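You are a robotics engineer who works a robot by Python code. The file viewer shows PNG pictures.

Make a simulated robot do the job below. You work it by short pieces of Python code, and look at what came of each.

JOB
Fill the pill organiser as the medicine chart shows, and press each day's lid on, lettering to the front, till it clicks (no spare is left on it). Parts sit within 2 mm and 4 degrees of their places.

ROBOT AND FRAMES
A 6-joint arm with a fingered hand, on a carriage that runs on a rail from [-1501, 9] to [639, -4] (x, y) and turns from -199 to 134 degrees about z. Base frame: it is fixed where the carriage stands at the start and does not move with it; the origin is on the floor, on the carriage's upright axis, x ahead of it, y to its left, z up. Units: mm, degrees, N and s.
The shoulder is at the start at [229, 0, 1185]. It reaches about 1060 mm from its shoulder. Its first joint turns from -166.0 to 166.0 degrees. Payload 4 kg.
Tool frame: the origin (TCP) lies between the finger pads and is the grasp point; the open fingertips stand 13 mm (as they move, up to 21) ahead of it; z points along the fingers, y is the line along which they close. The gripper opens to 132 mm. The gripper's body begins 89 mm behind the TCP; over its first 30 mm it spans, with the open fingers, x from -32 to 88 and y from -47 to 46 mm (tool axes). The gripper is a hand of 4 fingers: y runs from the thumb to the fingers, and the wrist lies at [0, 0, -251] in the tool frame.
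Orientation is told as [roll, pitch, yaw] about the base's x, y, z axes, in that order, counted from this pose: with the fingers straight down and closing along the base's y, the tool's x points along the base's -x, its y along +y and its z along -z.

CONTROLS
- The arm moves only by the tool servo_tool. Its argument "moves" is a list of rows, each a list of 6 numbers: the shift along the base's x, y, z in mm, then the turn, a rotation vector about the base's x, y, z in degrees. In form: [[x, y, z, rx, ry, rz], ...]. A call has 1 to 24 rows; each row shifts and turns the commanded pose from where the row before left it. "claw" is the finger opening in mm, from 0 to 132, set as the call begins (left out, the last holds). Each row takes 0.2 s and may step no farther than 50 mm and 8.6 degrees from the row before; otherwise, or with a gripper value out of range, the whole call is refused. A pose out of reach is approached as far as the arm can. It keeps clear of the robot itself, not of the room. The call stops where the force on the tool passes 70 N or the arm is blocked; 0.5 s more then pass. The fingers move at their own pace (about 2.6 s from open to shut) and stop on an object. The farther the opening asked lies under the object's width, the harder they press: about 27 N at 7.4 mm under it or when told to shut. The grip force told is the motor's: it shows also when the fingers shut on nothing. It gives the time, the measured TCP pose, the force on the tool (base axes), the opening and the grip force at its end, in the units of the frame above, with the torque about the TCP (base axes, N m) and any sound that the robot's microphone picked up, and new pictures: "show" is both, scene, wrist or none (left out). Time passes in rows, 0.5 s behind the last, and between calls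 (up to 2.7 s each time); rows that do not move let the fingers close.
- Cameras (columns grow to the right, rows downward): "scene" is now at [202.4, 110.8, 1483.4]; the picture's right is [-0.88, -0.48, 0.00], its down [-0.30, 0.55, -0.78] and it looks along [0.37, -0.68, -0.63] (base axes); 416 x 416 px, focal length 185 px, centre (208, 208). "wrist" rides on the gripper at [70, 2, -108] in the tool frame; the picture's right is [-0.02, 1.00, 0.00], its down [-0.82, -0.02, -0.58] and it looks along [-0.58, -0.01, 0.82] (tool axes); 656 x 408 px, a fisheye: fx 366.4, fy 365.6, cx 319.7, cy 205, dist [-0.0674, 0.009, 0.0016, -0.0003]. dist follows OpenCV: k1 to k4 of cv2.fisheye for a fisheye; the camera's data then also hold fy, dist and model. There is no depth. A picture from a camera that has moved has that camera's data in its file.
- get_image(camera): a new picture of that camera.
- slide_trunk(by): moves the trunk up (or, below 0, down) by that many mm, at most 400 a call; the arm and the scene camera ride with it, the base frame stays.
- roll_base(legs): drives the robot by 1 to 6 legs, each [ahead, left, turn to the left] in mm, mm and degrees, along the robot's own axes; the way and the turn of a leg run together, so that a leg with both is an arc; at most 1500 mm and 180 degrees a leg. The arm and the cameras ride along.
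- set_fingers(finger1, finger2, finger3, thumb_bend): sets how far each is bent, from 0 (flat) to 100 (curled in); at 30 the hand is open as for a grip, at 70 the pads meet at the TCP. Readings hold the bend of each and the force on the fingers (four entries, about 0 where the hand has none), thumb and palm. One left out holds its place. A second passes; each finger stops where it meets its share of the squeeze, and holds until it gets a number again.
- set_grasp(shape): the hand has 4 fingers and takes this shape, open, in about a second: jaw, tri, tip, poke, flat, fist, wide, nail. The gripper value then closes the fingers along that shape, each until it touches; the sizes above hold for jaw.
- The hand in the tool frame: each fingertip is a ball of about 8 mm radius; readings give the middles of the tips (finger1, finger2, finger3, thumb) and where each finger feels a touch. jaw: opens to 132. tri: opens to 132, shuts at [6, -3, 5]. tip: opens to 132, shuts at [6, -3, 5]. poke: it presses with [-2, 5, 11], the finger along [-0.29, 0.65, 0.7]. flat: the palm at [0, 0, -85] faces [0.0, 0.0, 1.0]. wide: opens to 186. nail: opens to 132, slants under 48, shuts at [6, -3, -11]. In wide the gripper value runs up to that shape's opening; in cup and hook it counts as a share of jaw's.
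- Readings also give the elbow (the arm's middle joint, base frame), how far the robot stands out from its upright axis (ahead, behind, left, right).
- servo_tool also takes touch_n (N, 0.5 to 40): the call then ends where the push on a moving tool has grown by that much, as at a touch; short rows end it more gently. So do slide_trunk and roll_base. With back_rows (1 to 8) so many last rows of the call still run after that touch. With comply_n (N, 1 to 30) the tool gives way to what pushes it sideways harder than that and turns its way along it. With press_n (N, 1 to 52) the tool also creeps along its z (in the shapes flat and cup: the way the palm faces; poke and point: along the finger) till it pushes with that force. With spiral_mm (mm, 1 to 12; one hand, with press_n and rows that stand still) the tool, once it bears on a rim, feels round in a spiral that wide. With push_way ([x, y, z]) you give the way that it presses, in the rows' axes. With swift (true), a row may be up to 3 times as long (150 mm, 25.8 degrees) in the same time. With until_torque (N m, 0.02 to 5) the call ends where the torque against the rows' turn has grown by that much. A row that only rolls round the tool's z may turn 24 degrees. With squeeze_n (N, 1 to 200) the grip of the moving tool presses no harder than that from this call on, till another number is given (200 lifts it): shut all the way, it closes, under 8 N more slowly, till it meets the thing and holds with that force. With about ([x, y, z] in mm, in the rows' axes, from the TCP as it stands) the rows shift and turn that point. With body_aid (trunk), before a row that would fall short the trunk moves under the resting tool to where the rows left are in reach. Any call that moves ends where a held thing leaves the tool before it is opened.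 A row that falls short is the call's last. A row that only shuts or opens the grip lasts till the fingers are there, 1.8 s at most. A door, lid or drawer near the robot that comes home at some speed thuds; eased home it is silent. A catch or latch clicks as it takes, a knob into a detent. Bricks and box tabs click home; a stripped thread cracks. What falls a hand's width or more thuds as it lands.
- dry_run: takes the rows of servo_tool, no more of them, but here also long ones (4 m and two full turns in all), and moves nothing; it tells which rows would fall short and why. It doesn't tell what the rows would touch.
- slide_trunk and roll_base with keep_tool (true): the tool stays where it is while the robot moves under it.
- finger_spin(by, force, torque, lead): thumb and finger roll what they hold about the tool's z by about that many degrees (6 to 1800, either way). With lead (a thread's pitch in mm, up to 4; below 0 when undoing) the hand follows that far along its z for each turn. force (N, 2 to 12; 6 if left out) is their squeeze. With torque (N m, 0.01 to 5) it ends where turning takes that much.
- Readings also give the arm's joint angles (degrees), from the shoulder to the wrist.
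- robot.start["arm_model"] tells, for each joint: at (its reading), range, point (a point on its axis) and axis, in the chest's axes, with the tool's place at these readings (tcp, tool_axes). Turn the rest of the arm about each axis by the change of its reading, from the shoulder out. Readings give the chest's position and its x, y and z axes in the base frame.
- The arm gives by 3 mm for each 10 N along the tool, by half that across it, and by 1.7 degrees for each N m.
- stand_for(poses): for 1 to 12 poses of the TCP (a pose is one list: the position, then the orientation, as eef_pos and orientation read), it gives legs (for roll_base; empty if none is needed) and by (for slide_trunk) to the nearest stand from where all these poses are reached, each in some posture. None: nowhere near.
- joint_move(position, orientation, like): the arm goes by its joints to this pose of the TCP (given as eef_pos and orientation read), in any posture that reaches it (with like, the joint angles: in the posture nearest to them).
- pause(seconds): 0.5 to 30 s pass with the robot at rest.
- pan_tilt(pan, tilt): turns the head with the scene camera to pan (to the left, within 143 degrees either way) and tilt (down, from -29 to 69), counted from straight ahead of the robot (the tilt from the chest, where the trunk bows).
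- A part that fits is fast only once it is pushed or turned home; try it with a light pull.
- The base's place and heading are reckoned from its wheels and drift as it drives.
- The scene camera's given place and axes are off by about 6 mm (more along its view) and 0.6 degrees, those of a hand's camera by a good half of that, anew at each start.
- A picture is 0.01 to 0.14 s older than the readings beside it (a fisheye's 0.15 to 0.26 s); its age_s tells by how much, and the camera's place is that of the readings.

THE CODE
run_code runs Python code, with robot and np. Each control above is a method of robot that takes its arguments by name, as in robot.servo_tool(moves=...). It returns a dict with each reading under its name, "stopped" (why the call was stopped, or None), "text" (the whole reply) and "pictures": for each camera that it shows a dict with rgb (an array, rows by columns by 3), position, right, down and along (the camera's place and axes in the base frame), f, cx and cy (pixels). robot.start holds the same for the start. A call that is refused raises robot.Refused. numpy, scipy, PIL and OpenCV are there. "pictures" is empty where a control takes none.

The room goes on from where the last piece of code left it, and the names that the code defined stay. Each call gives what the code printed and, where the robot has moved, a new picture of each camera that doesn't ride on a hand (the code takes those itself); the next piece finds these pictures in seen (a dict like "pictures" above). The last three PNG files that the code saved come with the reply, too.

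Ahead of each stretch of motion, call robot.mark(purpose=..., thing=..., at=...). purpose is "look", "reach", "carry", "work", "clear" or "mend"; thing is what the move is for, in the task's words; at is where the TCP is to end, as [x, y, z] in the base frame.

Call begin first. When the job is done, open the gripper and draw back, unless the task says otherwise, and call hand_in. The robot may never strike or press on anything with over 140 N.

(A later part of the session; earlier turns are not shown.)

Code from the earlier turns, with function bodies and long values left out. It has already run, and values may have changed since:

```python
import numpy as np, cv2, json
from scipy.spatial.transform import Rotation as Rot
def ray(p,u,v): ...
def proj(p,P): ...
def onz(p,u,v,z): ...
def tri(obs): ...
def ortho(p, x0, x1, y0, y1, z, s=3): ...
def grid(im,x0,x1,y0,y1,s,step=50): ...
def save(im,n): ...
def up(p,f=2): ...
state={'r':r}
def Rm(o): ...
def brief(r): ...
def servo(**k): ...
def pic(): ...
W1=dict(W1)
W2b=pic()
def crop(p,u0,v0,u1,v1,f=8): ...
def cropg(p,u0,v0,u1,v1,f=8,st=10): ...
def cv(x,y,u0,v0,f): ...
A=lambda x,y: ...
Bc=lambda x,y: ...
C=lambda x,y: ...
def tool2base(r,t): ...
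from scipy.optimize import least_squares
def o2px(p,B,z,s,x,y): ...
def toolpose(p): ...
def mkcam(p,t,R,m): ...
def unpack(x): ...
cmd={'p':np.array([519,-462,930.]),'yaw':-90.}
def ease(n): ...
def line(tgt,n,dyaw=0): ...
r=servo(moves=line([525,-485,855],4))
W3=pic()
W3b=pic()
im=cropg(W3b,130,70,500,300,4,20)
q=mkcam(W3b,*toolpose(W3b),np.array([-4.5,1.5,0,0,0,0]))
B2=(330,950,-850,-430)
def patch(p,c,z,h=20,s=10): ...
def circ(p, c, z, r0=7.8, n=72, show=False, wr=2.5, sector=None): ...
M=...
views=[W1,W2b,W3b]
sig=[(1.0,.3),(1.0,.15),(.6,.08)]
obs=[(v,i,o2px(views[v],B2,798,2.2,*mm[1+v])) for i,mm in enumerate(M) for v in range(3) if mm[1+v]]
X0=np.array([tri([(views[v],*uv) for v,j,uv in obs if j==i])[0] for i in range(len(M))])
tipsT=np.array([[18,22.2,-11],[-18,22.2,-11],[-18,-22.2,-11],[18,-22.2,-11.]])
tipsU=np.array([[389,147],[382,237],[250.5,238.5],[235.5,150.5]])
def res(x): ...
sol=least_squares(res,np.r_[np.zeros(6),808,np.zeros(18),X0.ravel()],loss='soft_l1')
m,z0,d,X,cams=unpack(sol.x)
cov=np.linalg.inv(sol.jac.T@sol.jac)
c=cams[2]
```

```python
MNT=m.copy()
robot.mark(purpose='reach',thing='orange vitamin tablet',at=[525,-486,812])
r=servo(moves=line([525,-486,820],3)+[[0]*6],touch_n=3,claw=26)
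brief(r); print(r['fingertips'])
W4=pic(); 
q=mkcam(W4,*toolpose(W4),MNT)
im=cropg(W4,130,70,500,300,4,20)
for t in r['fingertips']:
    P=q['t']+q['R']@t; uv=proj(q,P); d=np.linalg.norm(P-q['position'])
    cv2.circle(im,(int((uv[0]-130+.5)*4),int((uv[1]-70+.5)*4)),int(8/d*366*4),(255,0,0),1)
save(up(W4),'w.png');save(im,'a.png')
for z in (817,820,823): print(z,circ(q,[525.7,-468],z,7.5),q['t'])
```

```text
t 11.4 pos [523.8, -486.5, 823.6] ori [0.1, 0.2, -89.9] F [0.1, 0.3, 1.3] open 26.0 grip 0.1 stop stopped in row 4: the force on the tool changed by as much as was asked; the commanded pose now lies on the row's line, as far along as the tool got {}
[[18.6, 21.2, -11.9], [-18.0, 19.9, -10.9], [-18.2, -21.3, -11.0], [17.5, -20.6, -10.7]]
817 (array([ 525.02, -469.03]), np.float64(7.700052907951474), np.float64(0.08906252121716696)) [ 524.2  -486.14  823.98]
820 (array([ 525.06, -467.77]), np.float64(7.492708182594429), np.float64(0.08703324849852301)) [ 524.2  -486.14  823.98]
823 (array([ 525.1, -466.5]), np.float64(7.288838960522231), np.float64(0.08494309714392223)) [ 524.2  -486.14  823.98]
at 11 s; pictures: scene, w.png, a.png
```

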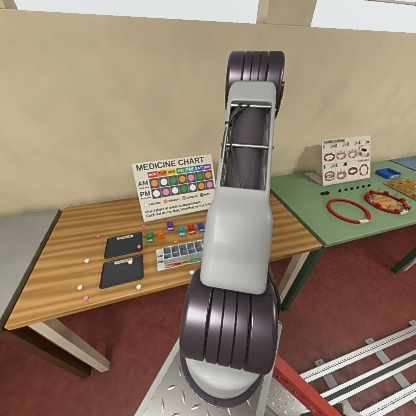

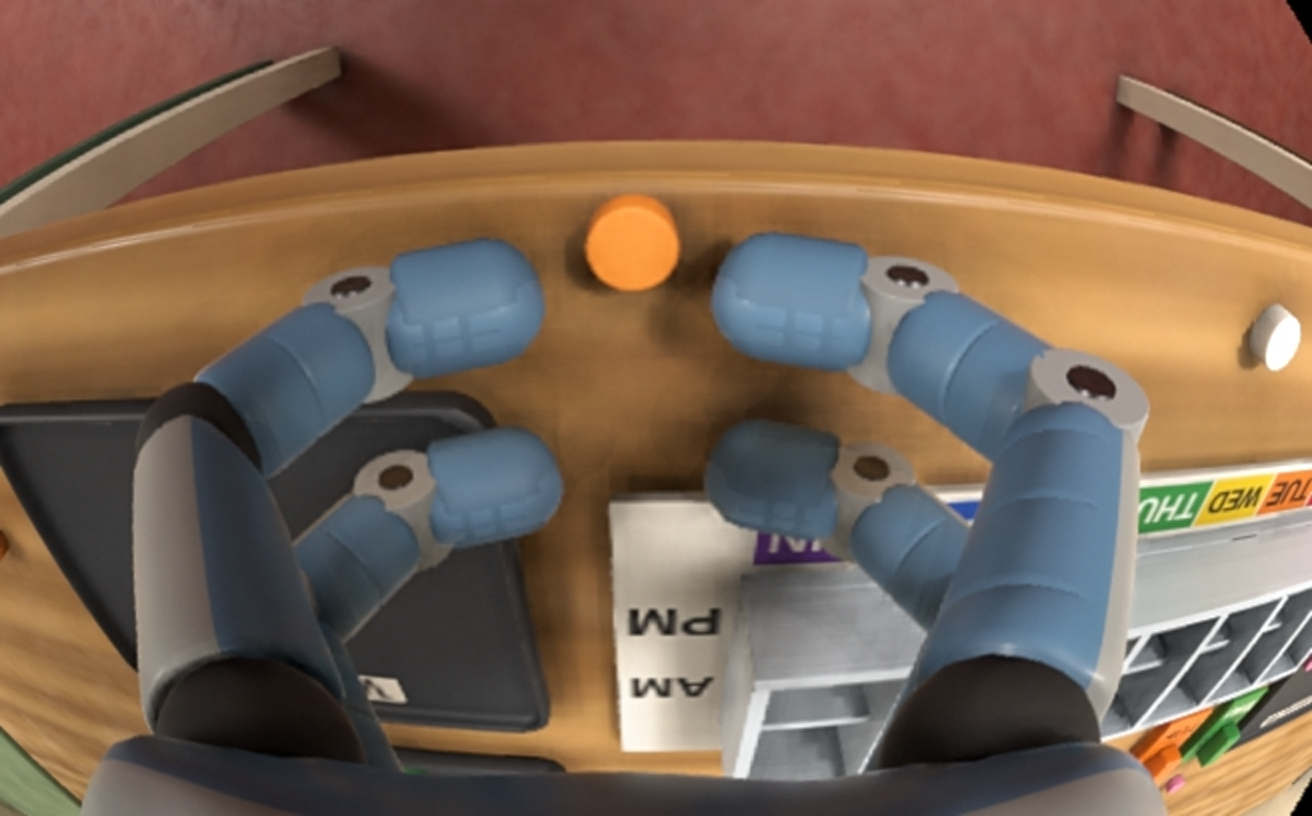

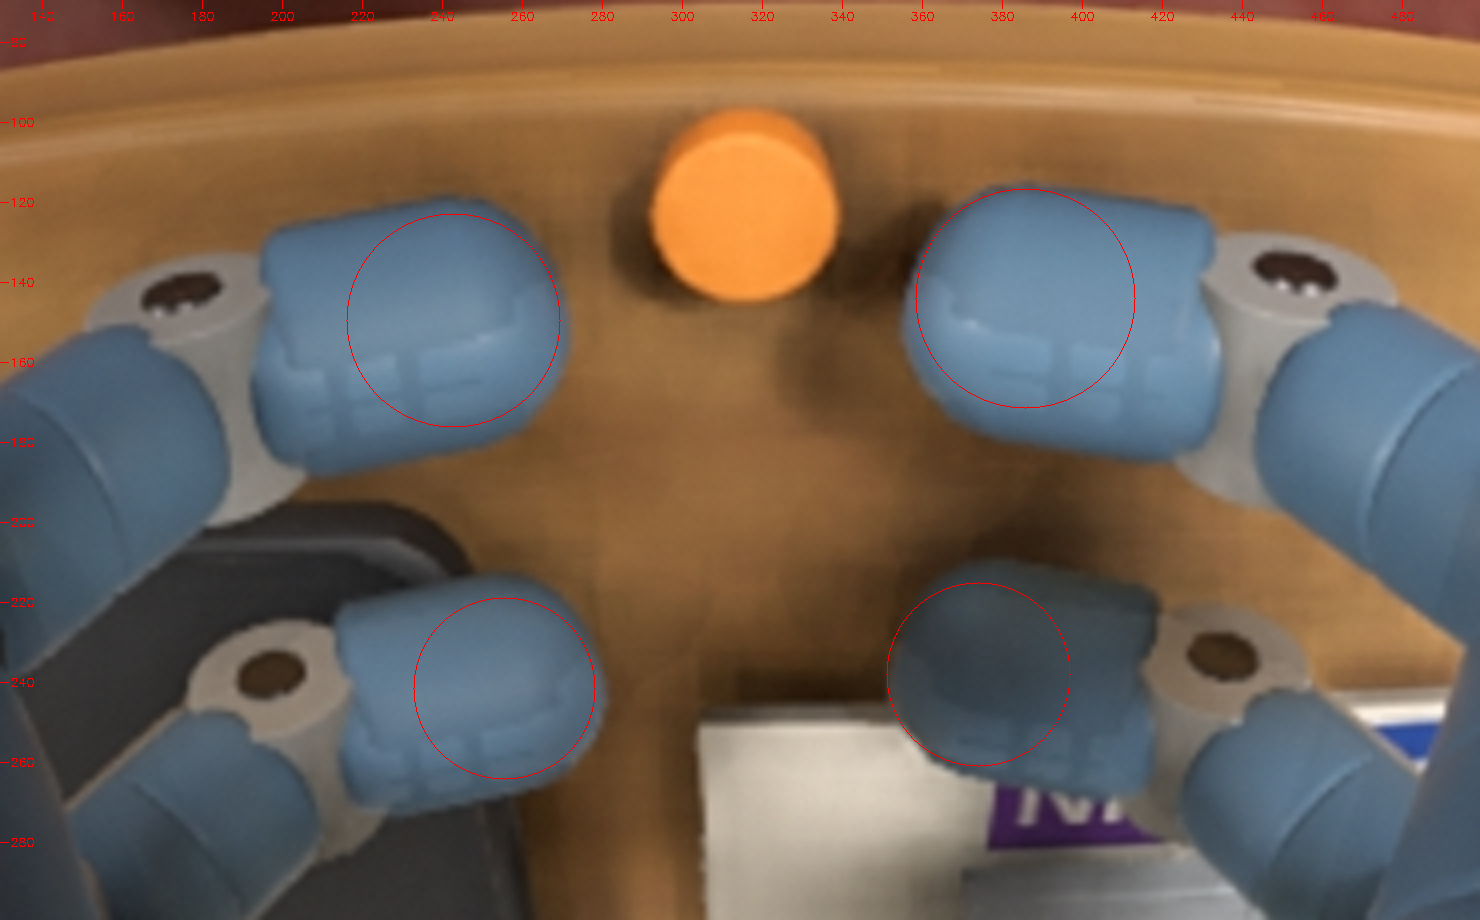

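```python
print(r['text'])
save(cropg(W4,160,170,400,380,5,10),'a.png')
```

```text
time_s: 11.4
eef_pos: [523.8, -486.5, 823.6]
orientation: [0.1, 0.2, -89.9]
wrist_force: [0.1, 0.3, 1.3]
moment: [-0.04, 0.04, 0.07]
opening: 26.0
grip_force: 0.1
shape: nail
bend: [67.0, 67.0, 68.0, 52.0]
finger forces: [0.0, 0.1, 1.4, 0.1, 0.1, 0.1]
fingertips: [[18.6, 21.2, -11.9], [-18.0, 19.9, -10.9], [-18.2, -21.3, -11.0], [17.5, -20.6, -10.7]]
touch: [-, -, [-19.4, -25.5, -5.0], -]
joint angles: [71.3, 45.5, 0.0, 136.4, -0.3, -1.8, -116.2]
elbow: [535.2, -462.1, 1453.8]
joints allow a turn about the tool's z of: [320.0, -80.0]
trunk travel left (down, up): [-500.0, 129.0]
robot x, y, heading: [519.3, -2.0, -45.4]
stands out: [415.0, 1692.0, 337.0, 1678.0]
chest position: [684.2, -165.0, 1184.3]
chest axes: [[0.7062, -0.708, 0.0], [0.708, 0.7062, 0.0], [0.0, 0.0, 1.0]]
head pan, tilt: [-61.5, 39.1]
stopped in row 4: the force on the tool changed by as much as was asked; the commanded pose now lies on the row's line, as far along as the tool got
at 11 s; pictures: a.png
```

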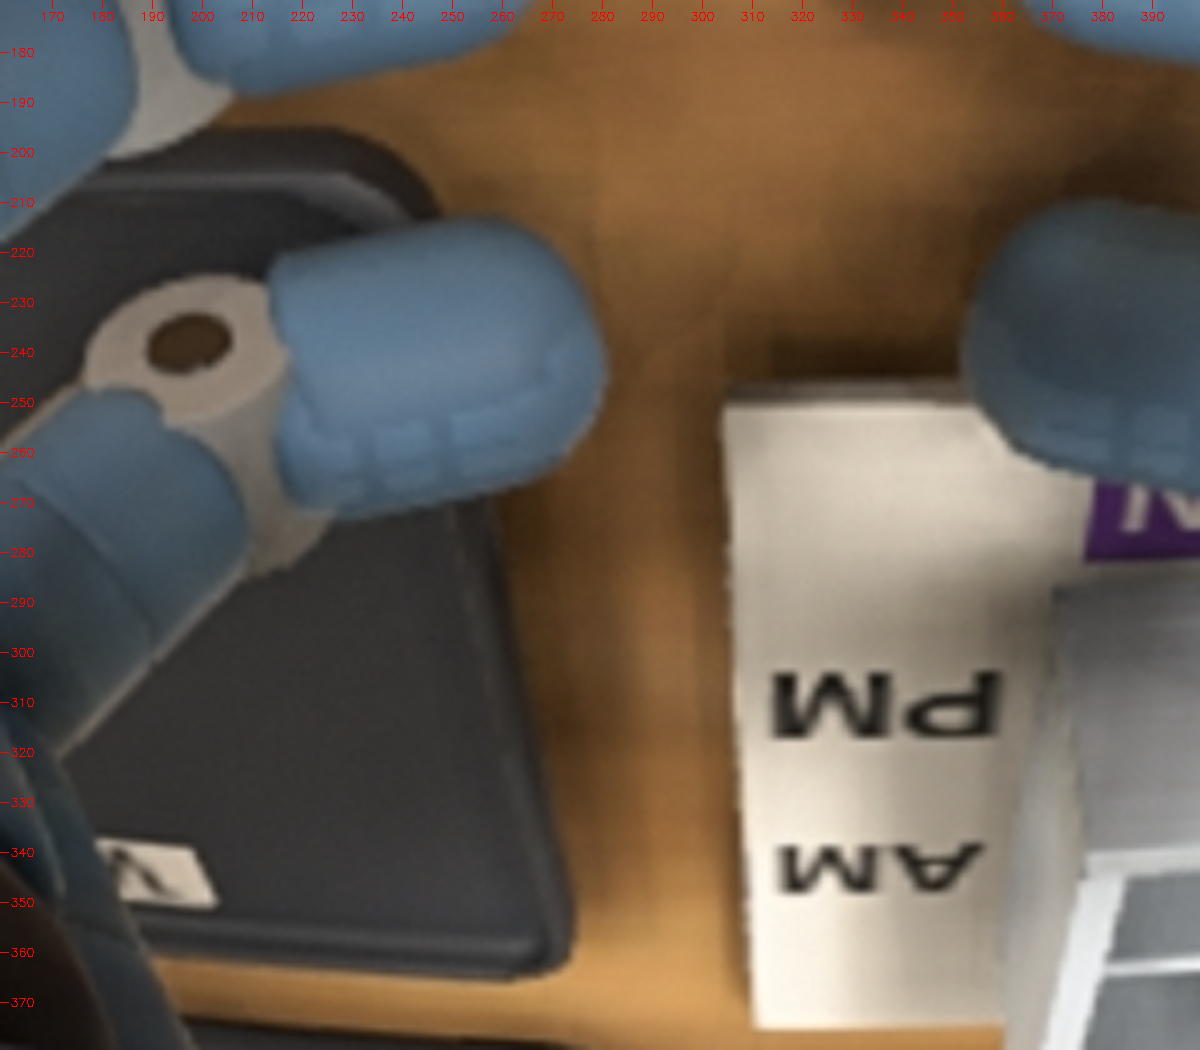

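```python
cmd['p']=np.array([525,-486,823.5])
robot.mark(purpose='mend',thing='orange vitamin tablet',at=[525,-449,812])
r=servo(moves=[[0,6,3,0,0,0],[0,18,0,0,0,0],[0,12.5,-2,0,0,0]])
r=servo(moves=[[0,0,-5,0,0,0],[0,0,-4,0,0,0],[0,0,-3,0,0,0],[0,0,-3,0,0,0],[0,0,-3,0,0,0]],touch_n=2)
print(r['text'])
W5=pic()
def showtips(p,r,box=(130,70,500,300),f=4):
    q=mkcam(p,*toolpose(p),MNT); im=cropg(p,*box,f,20)
    for t in r['fingertips']:
        P=q['t']+q['R']@t; uv=proj(q,P); d=np.linalg.norm(P-q['position'])
        cv2.circle(im,(int((uv[0]-box[0]+.5)*f),int((uv[1]-box[1]+.5)*f)),int(8/d*366*f),(255,0,0),1)
    return im,q
im,q=showtips(W5,r); save(im,'a.png')
for z in (817,820,823): print(z,circ(q,[525.1,-468],z,7.5),q['t'])
```

```text
time_s: 13.6
eef_pos: [523.8, -450.3, 816.4]
orientation: [0.1, 0.2, -89.9]
wrist_force: [0.3, -0.8, 0.3]
moment: [-0.03, 0.02, 0.0]
opening: 26.2
grip_force: 0.0
shape: nail
bend: [67.0, 67.0, 67.0, 52.0]
finger forces: [0.1, 0.3, 0.6, 0.0, 0.0, 0.0]
fingertips: [[18.6, 21.2, -11.9], [-18.0, 19.9, -10.9], [-18.2, -21.3, -11.0], [17.5, -20.6, -10.7]]
touch: [-, [-20.4, 17.1, -3.2], [-20.1, -17.3, -2.3], -]
joint angles: [74.1, 46.6, 0.0, 140.9, -0.1, -7.4, -119.2]
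elbow: [521.6, -456.6, 1448.7]
joints allow a turn about the tool's z of: [290.0, -50.0]
trunk travel left (down, up): [-500.0, 129.0]
robot x, y, heading: [519.3, -2.0, -45.4]
stands out: [389.0, 1692.0, 337.0, 1678.0]
chest position: [684.2, -165.0, 1184.4]
chest axes: [[0.7062, -0.708, 0.0], [0.708, 0.7062, 0.0], [0.0, 0.0, 1.0]]
head pan, tilt: [-61.5, 39.1]
stopped in row 4: the force on the tool changed by as much as was asked; the commanded pose now lies on the row's line, as far along as the tool got
817 (array([ 525.94, -466.44]), np.float64(7.02937594178158), np.float64(0.25717410804591445)) [ 524.41 -450.2   816.98]
820 (array([ 525.31, -468.75]), np.float64(7.41590166664084), np.float64(0.09515231169333171)) [ 524.41 -450.2   816.98]
823 (array([ 525.36, -466.32]), np.float64(7.193598240551296), np.float64(0.0973563791229739)) [ 524.41 -450.2   816.98]
at 14 s; pictures: scene, a.png
```

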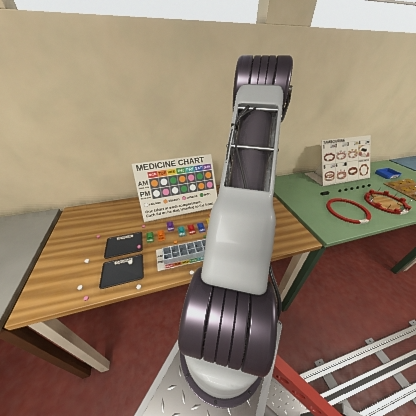

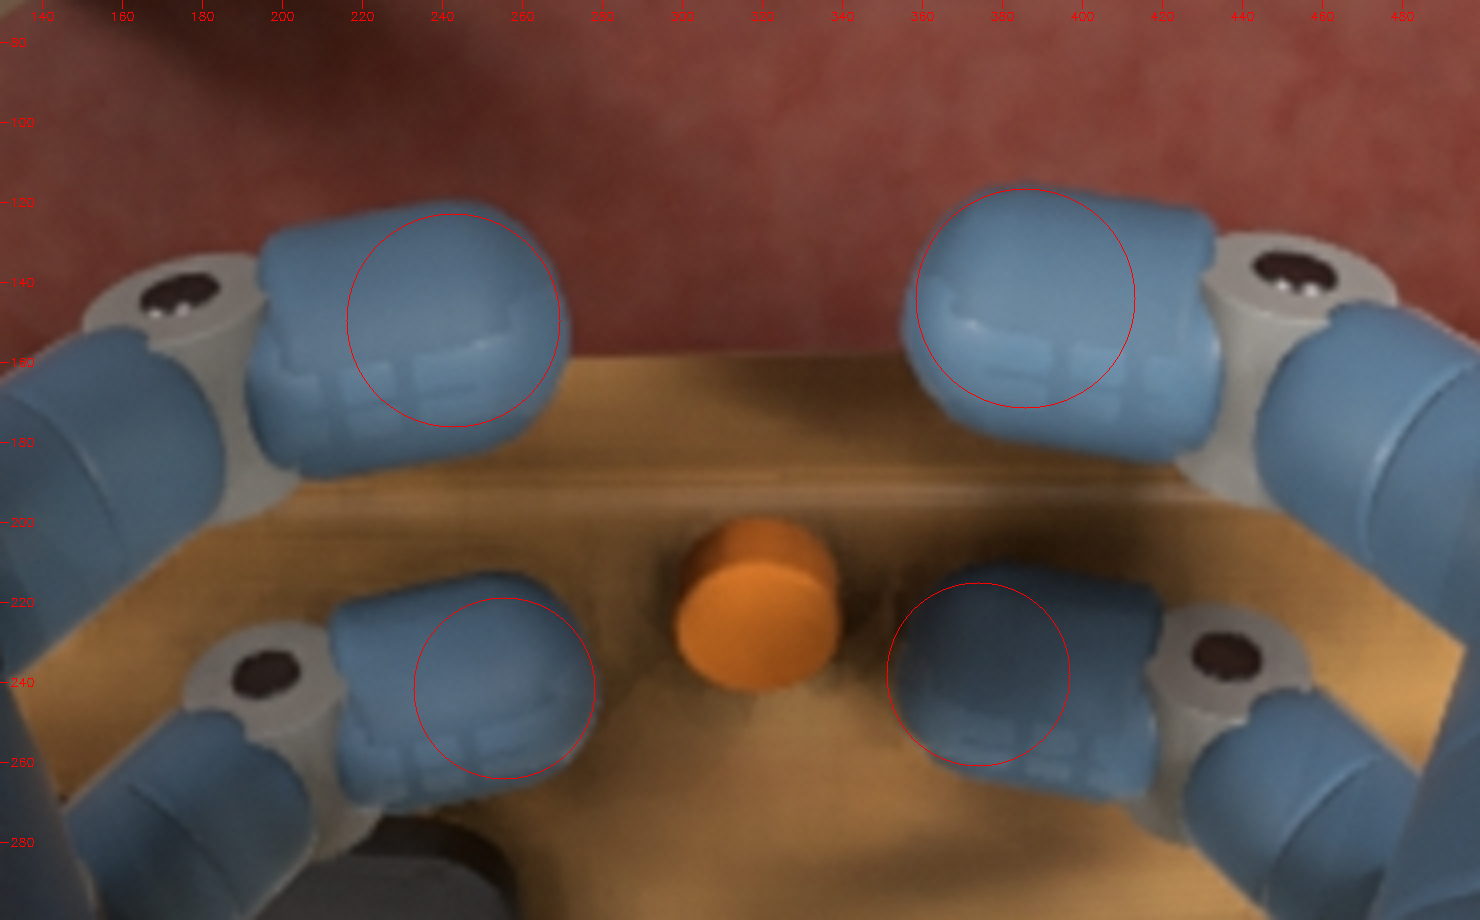

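```python
save(cropg(W5,240,180,480,408,5,10),'a.png')
def blob(p,u,v,h=14):
    g=p['rgb'][int(v)-h:int(v)+h+1,int(u)-h:int(u)+h+1].astype(float).sum(-1)
    th=(np.percentile(g,8)+np.percentile(g,55))/2
    n,l,st,ce=cv2.connectedComponentsWithStats((g<th).astype(np.uint8)); k=l[h,h]
    cs,_=cv2.findContours((l==k).astype(np.uint8),cv2.RETR_EXTERNAL,cv2.CHAIN_APPROX_NONE); e=cv2.fitEllipse(cv2.convexHull(cs[0]))
    return np.array(e[0])+[int(u)-h,int(v)-h]
capsU=np.array([blob(W3b,*c) for c in [(456,137),(437.5,233.7),(194.2,238),(169,142)]]); print(capsU)
# rays of the caps in tool frame
q0=mkcam(W3b,np.zeros(3),np.eye(3),np.zeros(6))
d=np.array([ray(q0,*u) for u in capsU]); d/=d[:,2:]; print(d)
for a,b in ((0,1),(3,2)):
    h=36/(d[a,0]-d[b,0]); print(h,q0['position']+d[a]*h,q0['position']+d[b]*h)
```

```text
[[456.11 137.68]
 [437.55 233.88]
 [194.17 238.31]
 [169.28 142.95]]
[[-0.46  0.42  1.  ]
 [-0.85  0.42  1.  ]
 [-0.85 -0.5   1.  ]
 [-0.45 -0.5   1.  ]]
91.85233296425383 [ 28.12  40.44 -16.15] [ -7.88  40.25 -16.15]
90.14271742072143 [ 29.49 -42.67 -17.86] [ -6.51 -42.68 -17.86]
at 14 s; pictures: a.png
```

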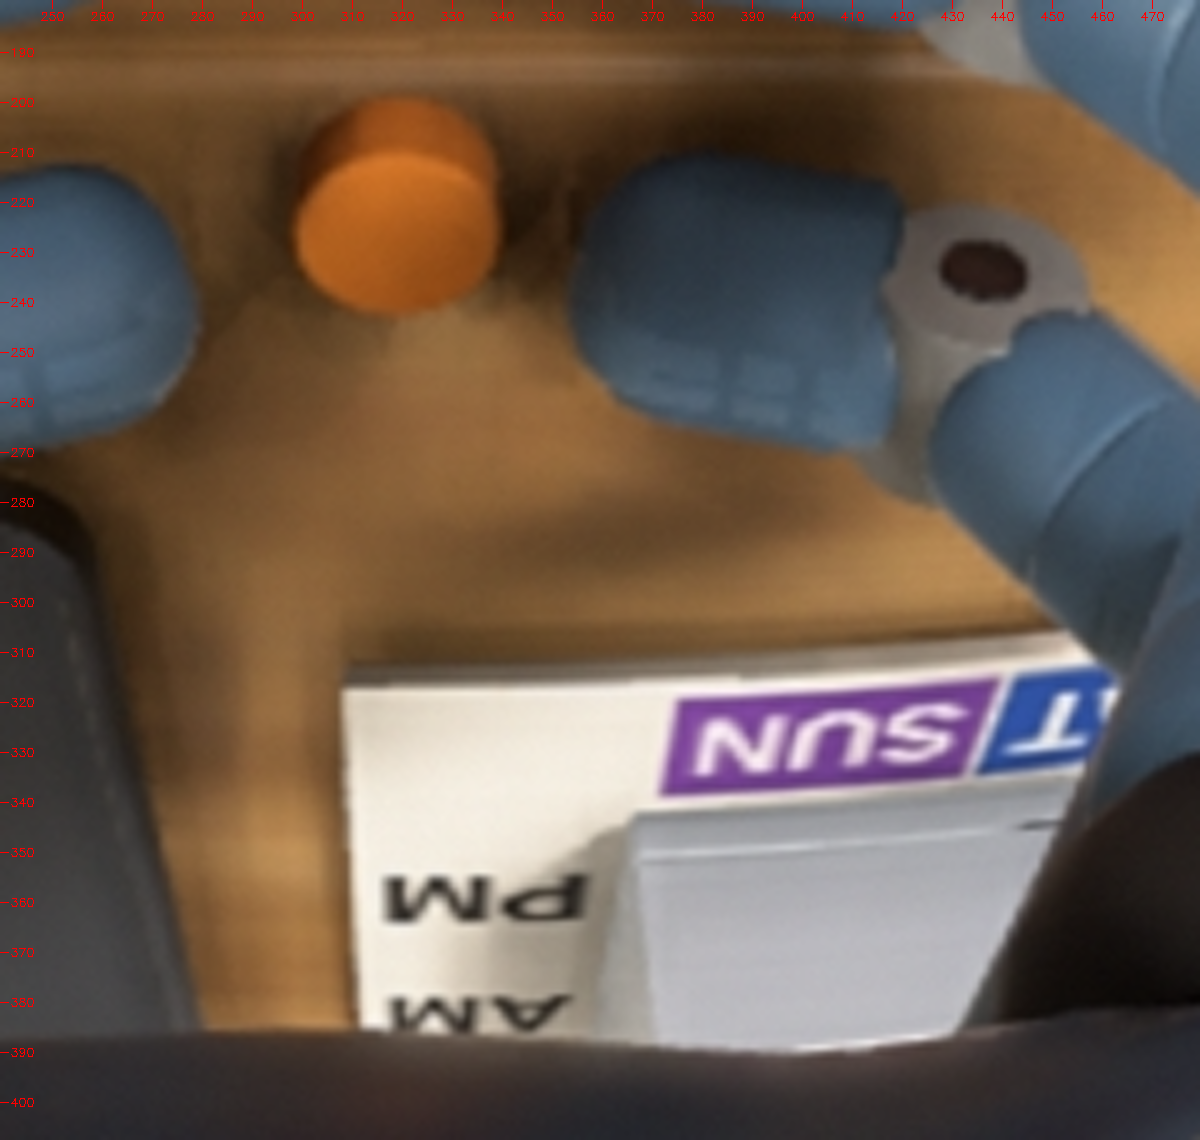

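```python
# pill top centres in pixels
def toppx(p,z,c0,m=None):
    q=mkcam(p,*toolpose(p),MNT if m is None else m); c,rr,e=circ(q,c0,z,7.4,wr=1.5); return proj(q,[*c,z])
M=M[:24]
views=[W1,W2b,W3b,W4,W5]; sig=[(1.0,.3),(1.0,.15),(.6,.08),(.6,.08),(.6,.08)]
obs=[(v,i,o2px(views[v],B2,798,2.2,*mm[1+v])) for i,mm in enumerate(M) for v in range(3) if mm[1+v] and i>0]
obs+=[(0,0,np.array([418.7,87.3])),(1,0,np.array([328.76,94.0])),(2,0,np.array([313.65,100.3])),(3,0,np.array(cv(744,216.5,130,70,4))),(4,0,np.array(cv(398,235,240,180,5)))]
names=[mm[0] for mm in M]+['plF','plB','PM2','AM2','sun2','rimF2']
k=len(M)
o3=lambda x,y:o2px(W3b,B2,798,2.2,x,y)
obs+=[(2,k,np.array(cv(698,566,130,70,4))),(3,k,np.array(cv(724,405,160,170,5))),(4,k,np.array(cv(342,688,240,180,5))),
      (2,k+1,o3(958,414)),(3,k+1,np.array(cv(755,1028,160,170,5))),
      (2,k+2,np.array(cv(732,830,130,70,4))),(3,k+2,np.array(cv(774,737,160,170,5))),(4,k+2,np.array(cv(387,922,240,180,5))),
      (2,k+3,o3(920,515)),(3,k+3,np.array(cv(879,868,160,170,5))),
      (3,k+4,np.array(cv(1085,560,160,170,5))),(4,k+4,np.array(cv(659,797,240,180,5))),
      (2,k+5,o3(870,551)),(3,k+5,np.array(cv(1086,851,160,170,5))),
      (3,2,np.array([1279/2-.25,338/2-.25]))]
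NP=len(names)
X0=np.array([tri([(views[v],*uv) for v,j,uv in obs if j==i])[0] for i in range(NP)])
TP=[toolpose(p) for p in views]
def res(xx):
    m,z0,d,X,cams=unpack(xx[:-3]); cap=xx[-3:]
    e=[m[:3]/3,m[3:]/.4]+[np.r_[dd[:3]/s[0],dd[3:]/s[1]] for dd,s in zip(d,sig)]
    e+=[(proj(cams[v],X[j])-uv)/.6 for v,j,uv in obs]
    e+=[(X[8:13,2]-z0)/.2,(X[k:k+5,2]-z0)/.2,[(X[22,2]-X[23,2])/.2],(X[13:19,2]-X[13:19,2].mean())/.2,(X[3:8,2]-X[3:8,2].mean())/.2]
    e+=[[(z0-2.5-819.7)/1.2,(X[0,2]-z0-4.3)/1,(X[2,2]-z0-5)/2,(cap[0]-27.3)/1]]
    c=cams[2]; T=np.array([[cap[0],cap[1],cap[2]],[cap[0]-36,cap[1],cap[2]],[cap[0]-36,-cap[1],cap[2]],[cap[0],-cap[1],cap[2]]])
    e+=[((proj(c,c['t']+T@c['R'].T)-capsU)/.7).ravel()]
    c=cams[3]; T=np.array([[18,12.5,-11],[-18,12.5,-11],[-18,-12.5,-11],[18,-12.5,-11.]])
    e+=[(proj(c,c['t']+T@c['R'].T)[:,1]-[147,237,241,150])/3]
    return np.concatenate(e)
sol=least_squares(res,np.r_[np.zeros(6),820,np.zeros(30),X0.ravel(),28,41,-17],loss='soft_l1')
m,z0,d,X,cams=unpack(sol.x[:-3]); cov=np.linalg.inv(sol.jac.T@sol.jac)
print(m,np.sqrt(np.diag(cov))[:7],z0,d,sol.cost,sol.x[-3:])
for i,(nm,x) in enumerate(zip(names,X)): print(nm,x,max(np.abs(proj(cams[v],x)-uv).max() for v,j,uv in obs if j==i).round(1))
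c=cams[4]; print('pill in tool',c['R'].T@(X[0]-c['t']), c['t'])
```

```text
[-2.57  0.54 -1.43 -0.38 -0.32 -0.26] [0.99 0.58 1.45 0.22 0.25 0.21 1.09] 822.3858327474409 [[ 4.14 -0.68  0.31 -0.46 -0.26  0.65]
 [-0.46  0.12  1.06 -0.04  0.01  0.11]
 [-0.43  0.46 -0.32 -0.01  0.03 -0.01]
 [ 0.3  -0.22  0.2   0.02 -0.08 -0.06]
 [-0.12  0.   -0.38  0.02  0.    0.  ]] 23.964342003674624 [ 26.19  41.21 -19.45]
o1 [ 525.61 -464.46  825.  ] 0.4
g2 [ 439.23 -654.41  828.92] 0.4
w1 [ 692.99 -480.42  821.74] 0.8
SAT [ 588.41 -696.15  826.39] 0.1
THU [ 844.84 -700.82  826.39] 0.1
TUE [ 792.18 -699.58  826.38] 0.2
MON [ 638.82 -696.85  826.39] 0.1
WED [ 533.49 -715.84  826.39] 0.0
paperB [ 545.21 -621.12  822.39] 0.8
paperF [ 546.32 -510.15  822.4 ] 0.3
thu1 [ 715.21 -530.75  822.38] 0.2
thu2 [ 715.37 -514.32  822.38] 0.2
PM [ 561.19 -550.59  822.39] 0.2
ir1 [ 452.27 -759.8   821.35] 0.4
ir2 [ 380.09 -758.48  821.34] 0.2
ir3 [ 379.92 -743.78  821.33] 0.4
ir4 [ 451.61 -744.29  821.32] 0.5
vit1 [ 453.08 -607.66  821.34] 0.3
vit2 [ 452.79 -593.45  821.35] 0.2
g1 [ 585.79 -652.89  825.18] 0.1
p1 [ 896.61 -675.36  828.79] 0.1
o3 [ 516.3  -802.98  822.91] 0.1
rimBS [ 575.02 -598.74  853.4 ] 0.3
rimBM [ 821.49 -601.78  853.4 ] 0.1
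plF [ 519.43 -521.14  822.39] 0.3
plB [ 517.97 -632.49  822.39] 0.3
PM2 [ 522.25 -567.24  822.4 ] 0.3
AM2 [ 533.04 -592.58  822.39] 0.2
sun2 [ 551.1  -541.88  822.4 ] 0.4
rimF2 [ 547.35 -541.3   854.76] 0.8
pill in tool [-14.25   1.32  -8.43] [ 524.28 -450.2   816.6 ]
at 14 s; pictures: none, as the robot has not moved
```

```python
MNT=m.copy()
robot.mark(purpose='reach',thing='orange vitamin tablet',at=[525,-446.5,816])
r=servo(moves=[[0.7,3.3,0,0,0,0],[0]*6],press_n=3); brief(r); print(r['finger forces'],r.get('touch'))
r=servo(moves=[[0]*6],claw=0,squeeze_n=5,press_n=3); print(r['text'])
W6=pic(); im,q=showtips(W6,r); save(im,'a.png')
```

```text
t 14.3 pos [525.5, -446.2, 816.7] ori [0.1, 0.2, -89.9] F [0.5, -0.3, 1.9] open 25.6 grip 0.0 stop None {}
[0.0, 0.7, 0.4, 0.0, 0.0, 0.1] [None, [-18.5, 16.9, -2.7], [-19.6, -18.4, -3.3], None]
time_s: 16.2
eef_pos: [525.4, -446.3, 816.2]
orientation: [0.1, 0.2, -89.9]
wrist_force: [0.2, 0.4, 2.1]
moment: [0.01, -0.02, 0.01]
opening: 4.0
grip_force: 4.8
shape: nail
bend: [76.0, 73.0, 72.0, 86.0]
finger forces: [0.0, 4.1, 4.0, 0.0, 0.0, 0.0]
fingertips: [[18.5, 3.4, -11.0], [-18.6, 12.8, -11.6], [-18.2, -13.2, -11.5], [18.2, -7.3, -11.1]]
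touch: [-, [-17.9, 8.6, -10.3], [-17.4, -8.3, -9.9], -]
joint angles: [74.3, 46.8, 0.0, 141.5, -0.1, -8.1, -119.4]
elbow: [519.8, -455.9, 1446.9]
joints allow a turn about the tool's z of: [290.0, -50.0]
trunk travel left (down, up): [-500.0, 129.0]
robot x, y, heading: [519.3, -2.0, -45.4]
stands out: [388.0, 1692.0, 337.0, 1678.0]
chest position: [684.2, -165.0, 1184.4]
chest axes: [[0.7062, -0.708, 0.0], [0.708, 0.7062, 0.0], [0.0, 0.0, 1.0]]
head pan, tilt: [-61.5, 39.1]
at 16 s; pictures: scene, a.png
```

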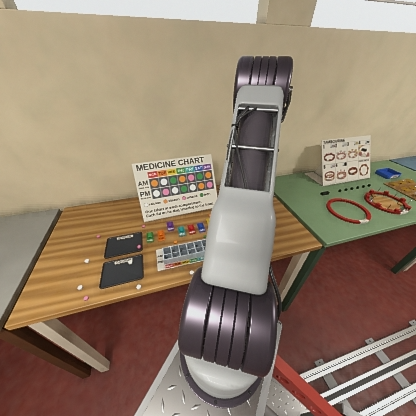

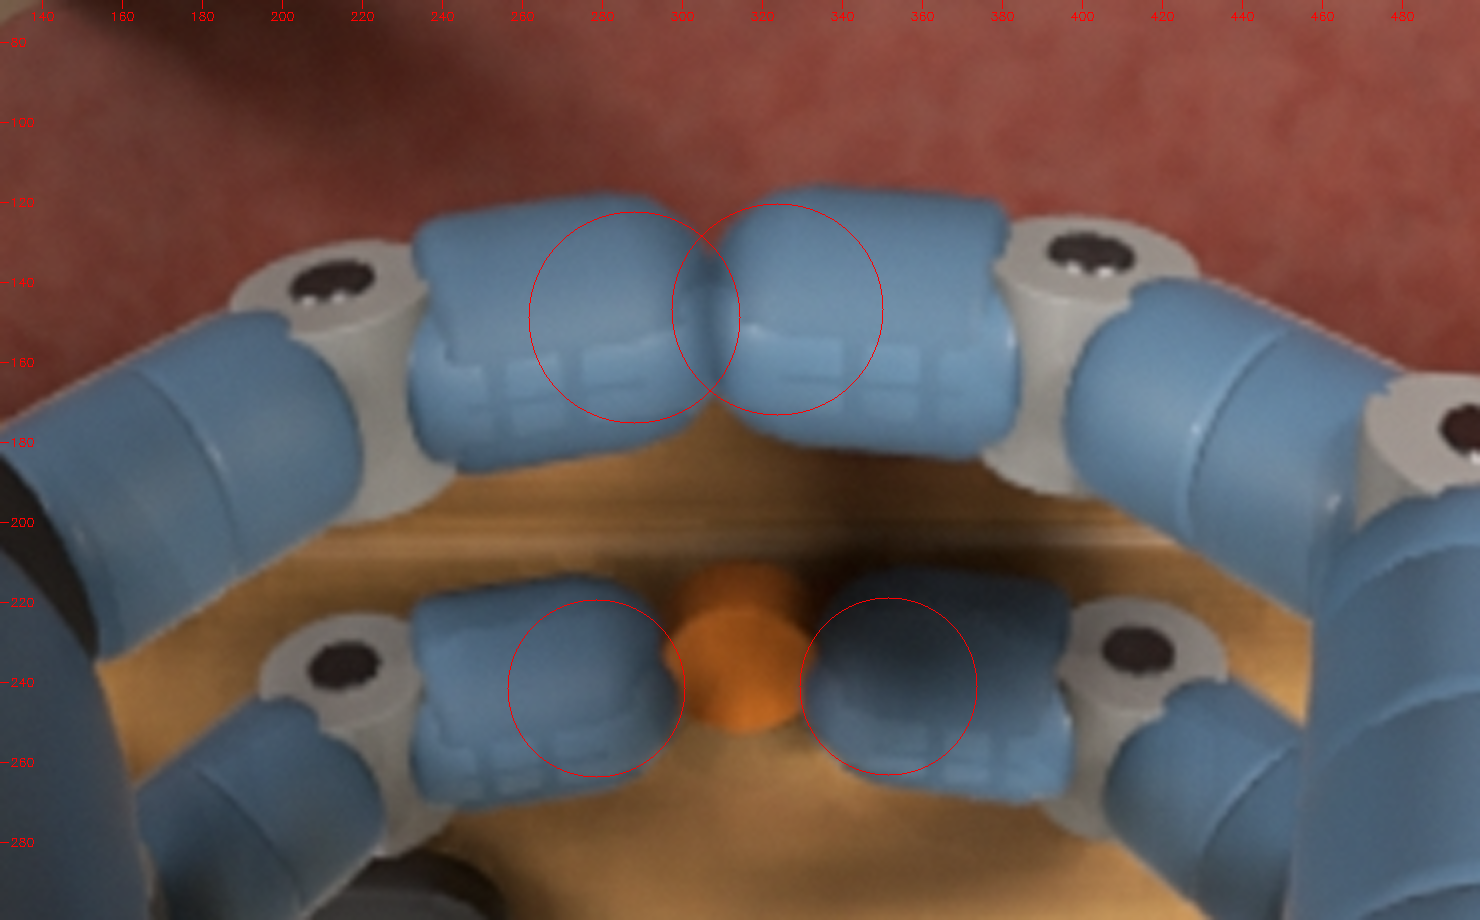

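```python
robot.mark(purpose='carry',thing='orange vitamin tablet',at=[545,-480,895])
r=servo(moves=[[0,0,6,0,0,0],[0,0,8,0,0,0],[0,0,12,0,0,0],[3,-5,22,0,0,0],[8,-13,21,0,0,0],[7,-12,9,0,0,0],[2,-4,1,0,0,0],[0]*6])
brief(r); print(r['finger forces'],r.get('touch'))
W7=pic(); save(up(W7),'w.png')
def cam(p): return mkcam(p,*toolpose(p),MNT)
B3=(520,840,-650,-510)
a=np.vstack([grid(ortho(c,*B3,854,4.4),*B3,4.4,20) for c in (cams[2],cam(W7))]); save(a,'a.png')
save(grid(ortho(cams[0],*B3,854,4.4),*B3,4.4,20),'b.png')
```

```text
t 18.1 pos [545.8, -480.6, 894.6] ori [0.1, 0.3, -89.9] F [0.0, 1.7, 0.3] open 3.9 grip 4.7 stop None {}
[0.0, 3.5, 3.4, 0.1, 0.1, 0.0] [None, [-16.9, 6.3, -10.4], [-17.0, -7.2, -10.5], None]
at 18 s; pictures: scene, w.png, a.png, b.png
```

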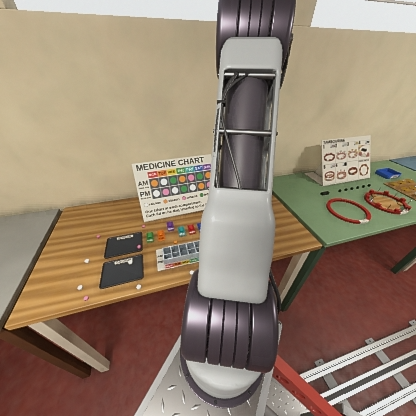

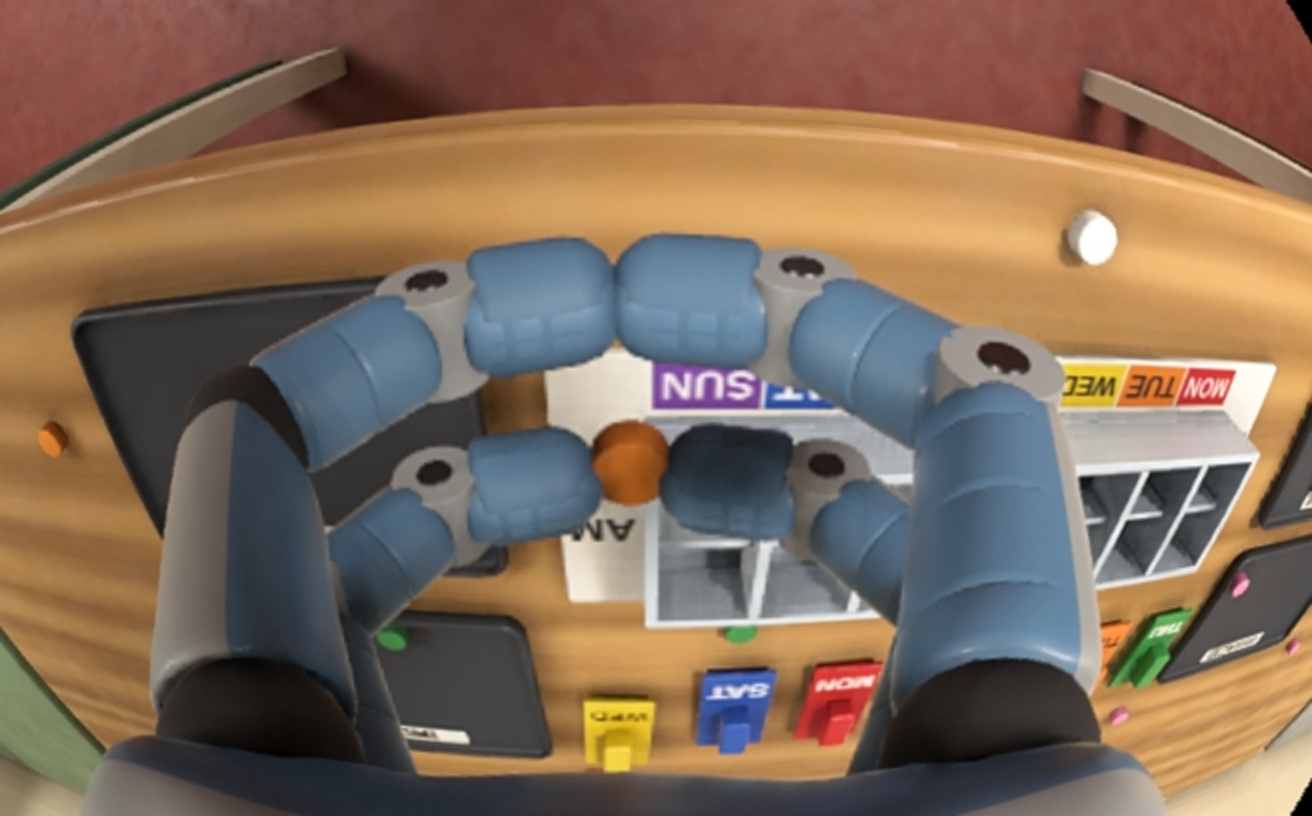

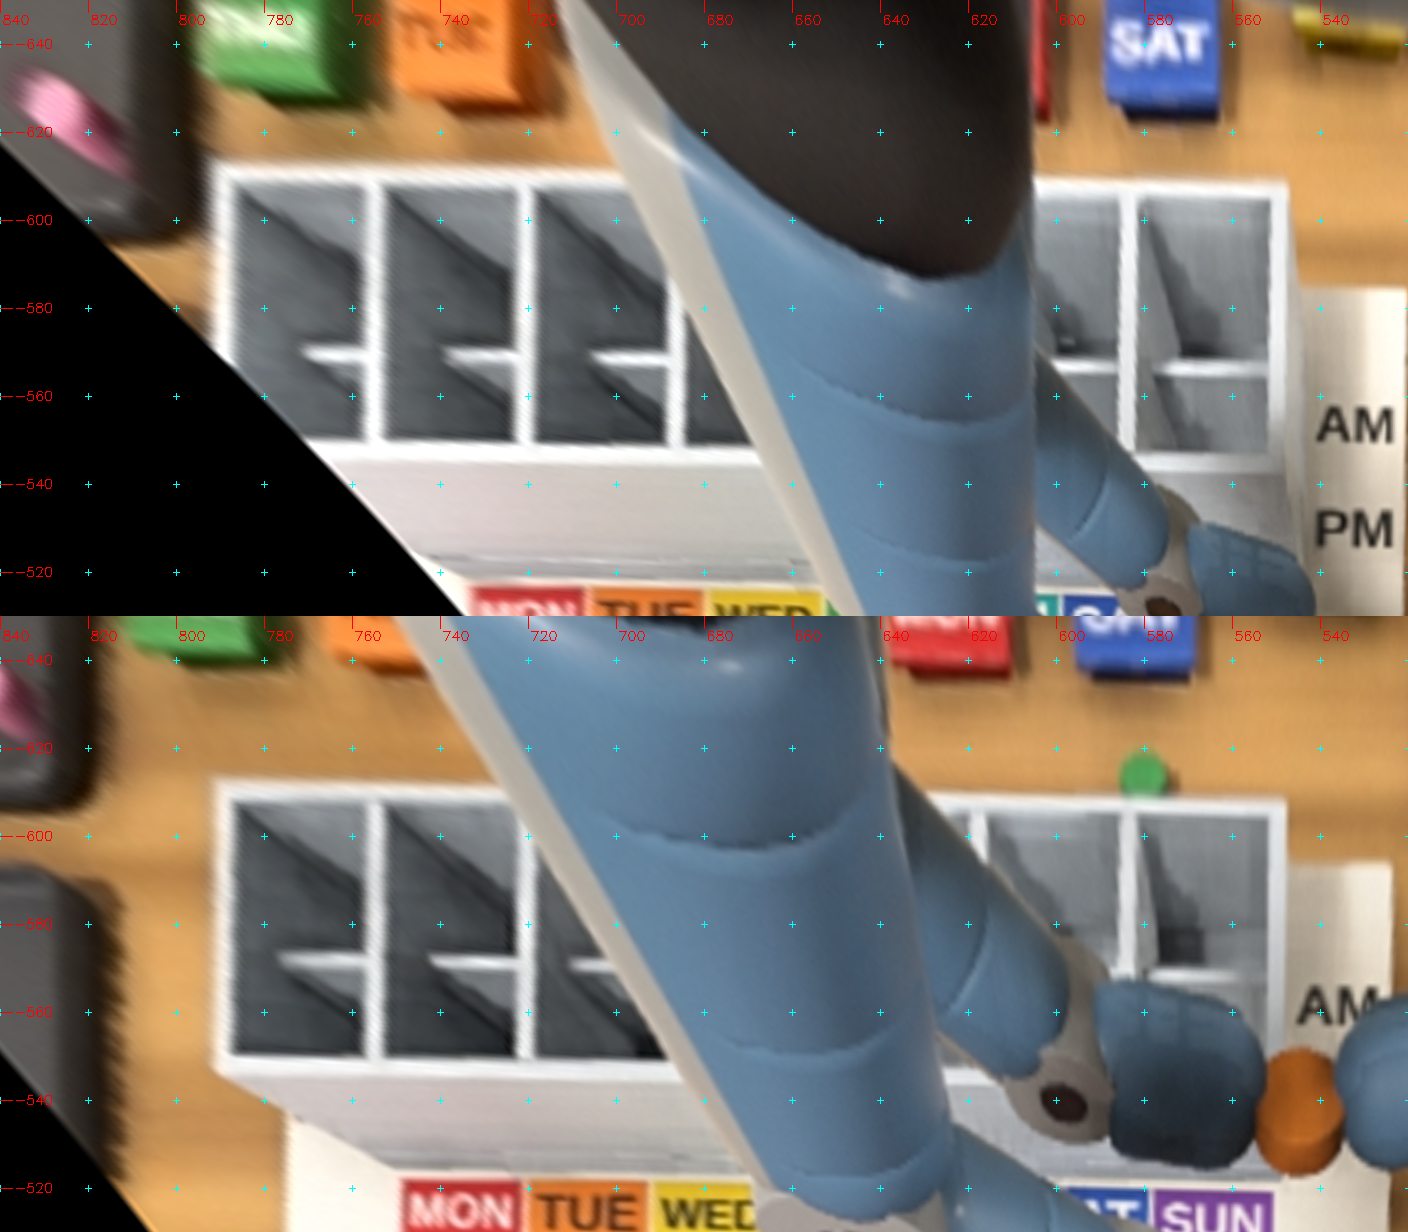

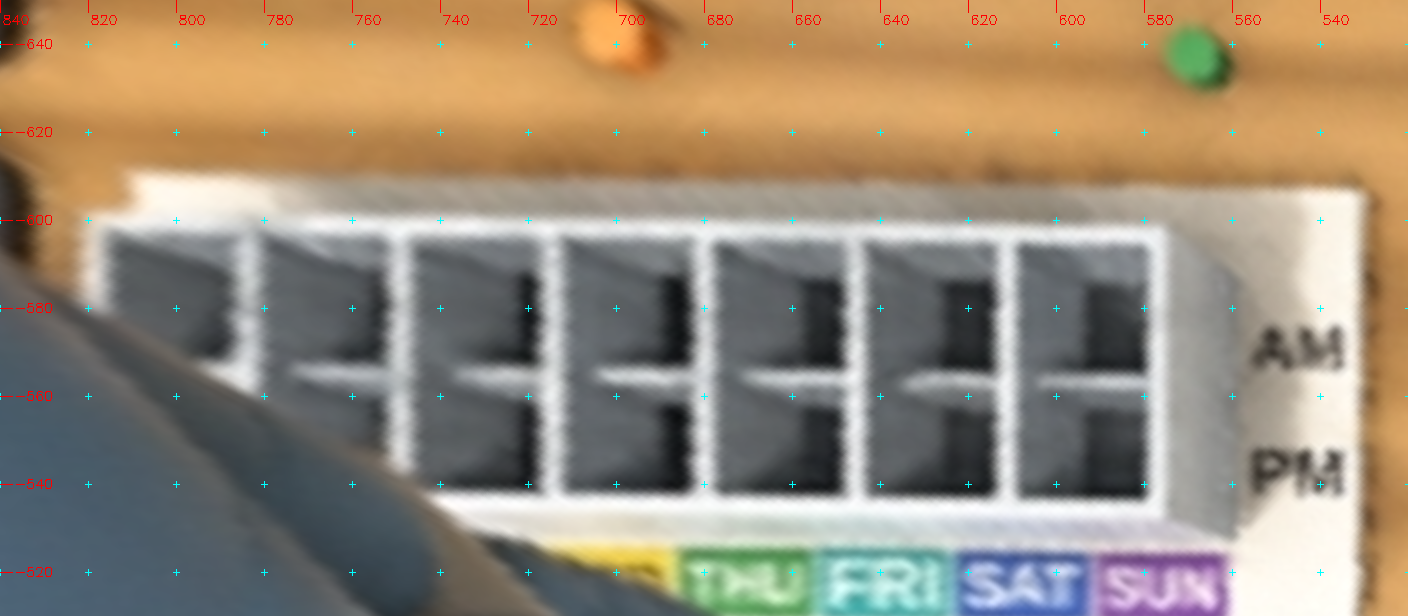

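```python
from scipy.interpolate import CubicSpline, PchipInterpolator
ORG=dict(c=np.array([669.5,-578.]),yaw=-1.0,pitch=34.25,rim=854.)
DAYS=['MON','TUE','WED','THU','FRI','SAT','SUN']
def cell(day,row=None):
    a=np.radians(ORG['yaw']); l=np.array([(3-DAYS.index(day))*ORG['pitch'],{'AM':-15.3,'PM':15.3,None:0}[row]])
    return ORG['c']+np.array([[np.cos(a),-np.sin(a)],[np.sin(a),np.cos(a)]])@l
def path(t0,R0,way,R1=None,v=42,still=1,rot_win=(0.1,0.9),nmin=2):
    # smooth rows from t0 through way points; corners rounded
    P=np.array([t0]+list(way),float)
    for _ in range(3):
        if len(P)>2:
            Q=[P[0]]
            for i in range(len(P)-1):
                a,b=P[i],P[i+1]; L=np.linalg.norm(b-a); c=min(.25,14/max(L,1e-6))
                if i>0: Q.append(a+(b-a)*c)
                if i<len(P)-2: Q.append(b-(b-a)*c)
            Q.append(P[-1]); P=np.array(Q)
    s=np.r_[0,np.cumsum(np.linalg.norm(np.diff(P,axis=0),axis=1))]; L=s[-1]
    rv=np.zeros(3) if R1 is None else np.degrees(Rot.from_matrix(R1@R0.T).as_rotvec())
    for n in range(nmin,60):
        w=np.minimum(1,np.minimum(np.arange(n)+.8,n-np.arange(n)-.4)/2.6); u=np.r_[0,np.cumsum(w)]/w.sum()
        f=np.clip((u-rot_win[0])/(rot_win[1]-rot_win[0]),0,1)
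        if np.diff(u).max()*L<=v and np.diff(f).max()*np.linalg.norm(rv)<=8.4: break
    pts=np.stack([np.interp(u*L,s,P[:,k]) for k in range(3)],1)
    rows=[[float(x) for x in np.r_[dp,rv*df]] for dp,df in zip(np.diff(pts,axis=0),np.diff(f))]
    return rows+[[0.]*6]*still
def run(rows,**k):
    while len(rows)>24:
        r=servo(moves=rows[:24],**k); rows=rows[24:]
        if r['stopped']: return r
    return servo(moves=rows,**k)
q=cam(W7); print(q['t'])
c=cell('SAT','PM'); T=np.r_[c+[0,17.3],854.5]
robot.mark(purpose='carry',thing='orange vitamin tablet to SAT PM',at=list(map(float,T)))
r=run(path(q['t'],q['R'],[T+[0,0,22],T])); brief(r); print(r['finger forces'])
W8=pic(); q=cam(W8)
def draworg(im,q,f=2,o=(0,0)):
    im=im.copy(); a=np.radians(ORG['yaw']); R2=np.array([[np.cos(a),-np.sin(a)],[np.sin(a),np.cos(a)]])
    for d_ in DAYS:
        c=cell(d_); s=np.linspace(-1,1,8); pts=np.array([(x,-1) for x in s]+[(1,y) for y in s]+[(-x,1) for x in s]+[(-1,-y) for y in s])*[15.4,29.3]
        uv=proj(q,np.c_[c+pts@R2.T,np.full(len(pts),ORG['rim'])])
        cv2.polylines(im,[((uv-o+.5)*f*16).astype(np.int32)],True,(255,0,0),1,cv2.LINE_AA,4)
    return im
save(draworg(up(W8),q),'w.png'); print(q['t'],T)
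```

```text
[ 546.06 -480.5   894.07]
t 19.4 pos [601.5, -542.5, 856.0] ori [0.1, 0.3, -89.9] F [0.2, 0.3, -0.3] open 3.9 grip 4.7 stop None {}
[0.0, 3.5, 3.3, 0.2, 0.0, 0.0]
[ 601.17 -542.94  855.91] [ 601.28 -544.21  854.5 ]
at 19 s; pictures: scene, w.png
```

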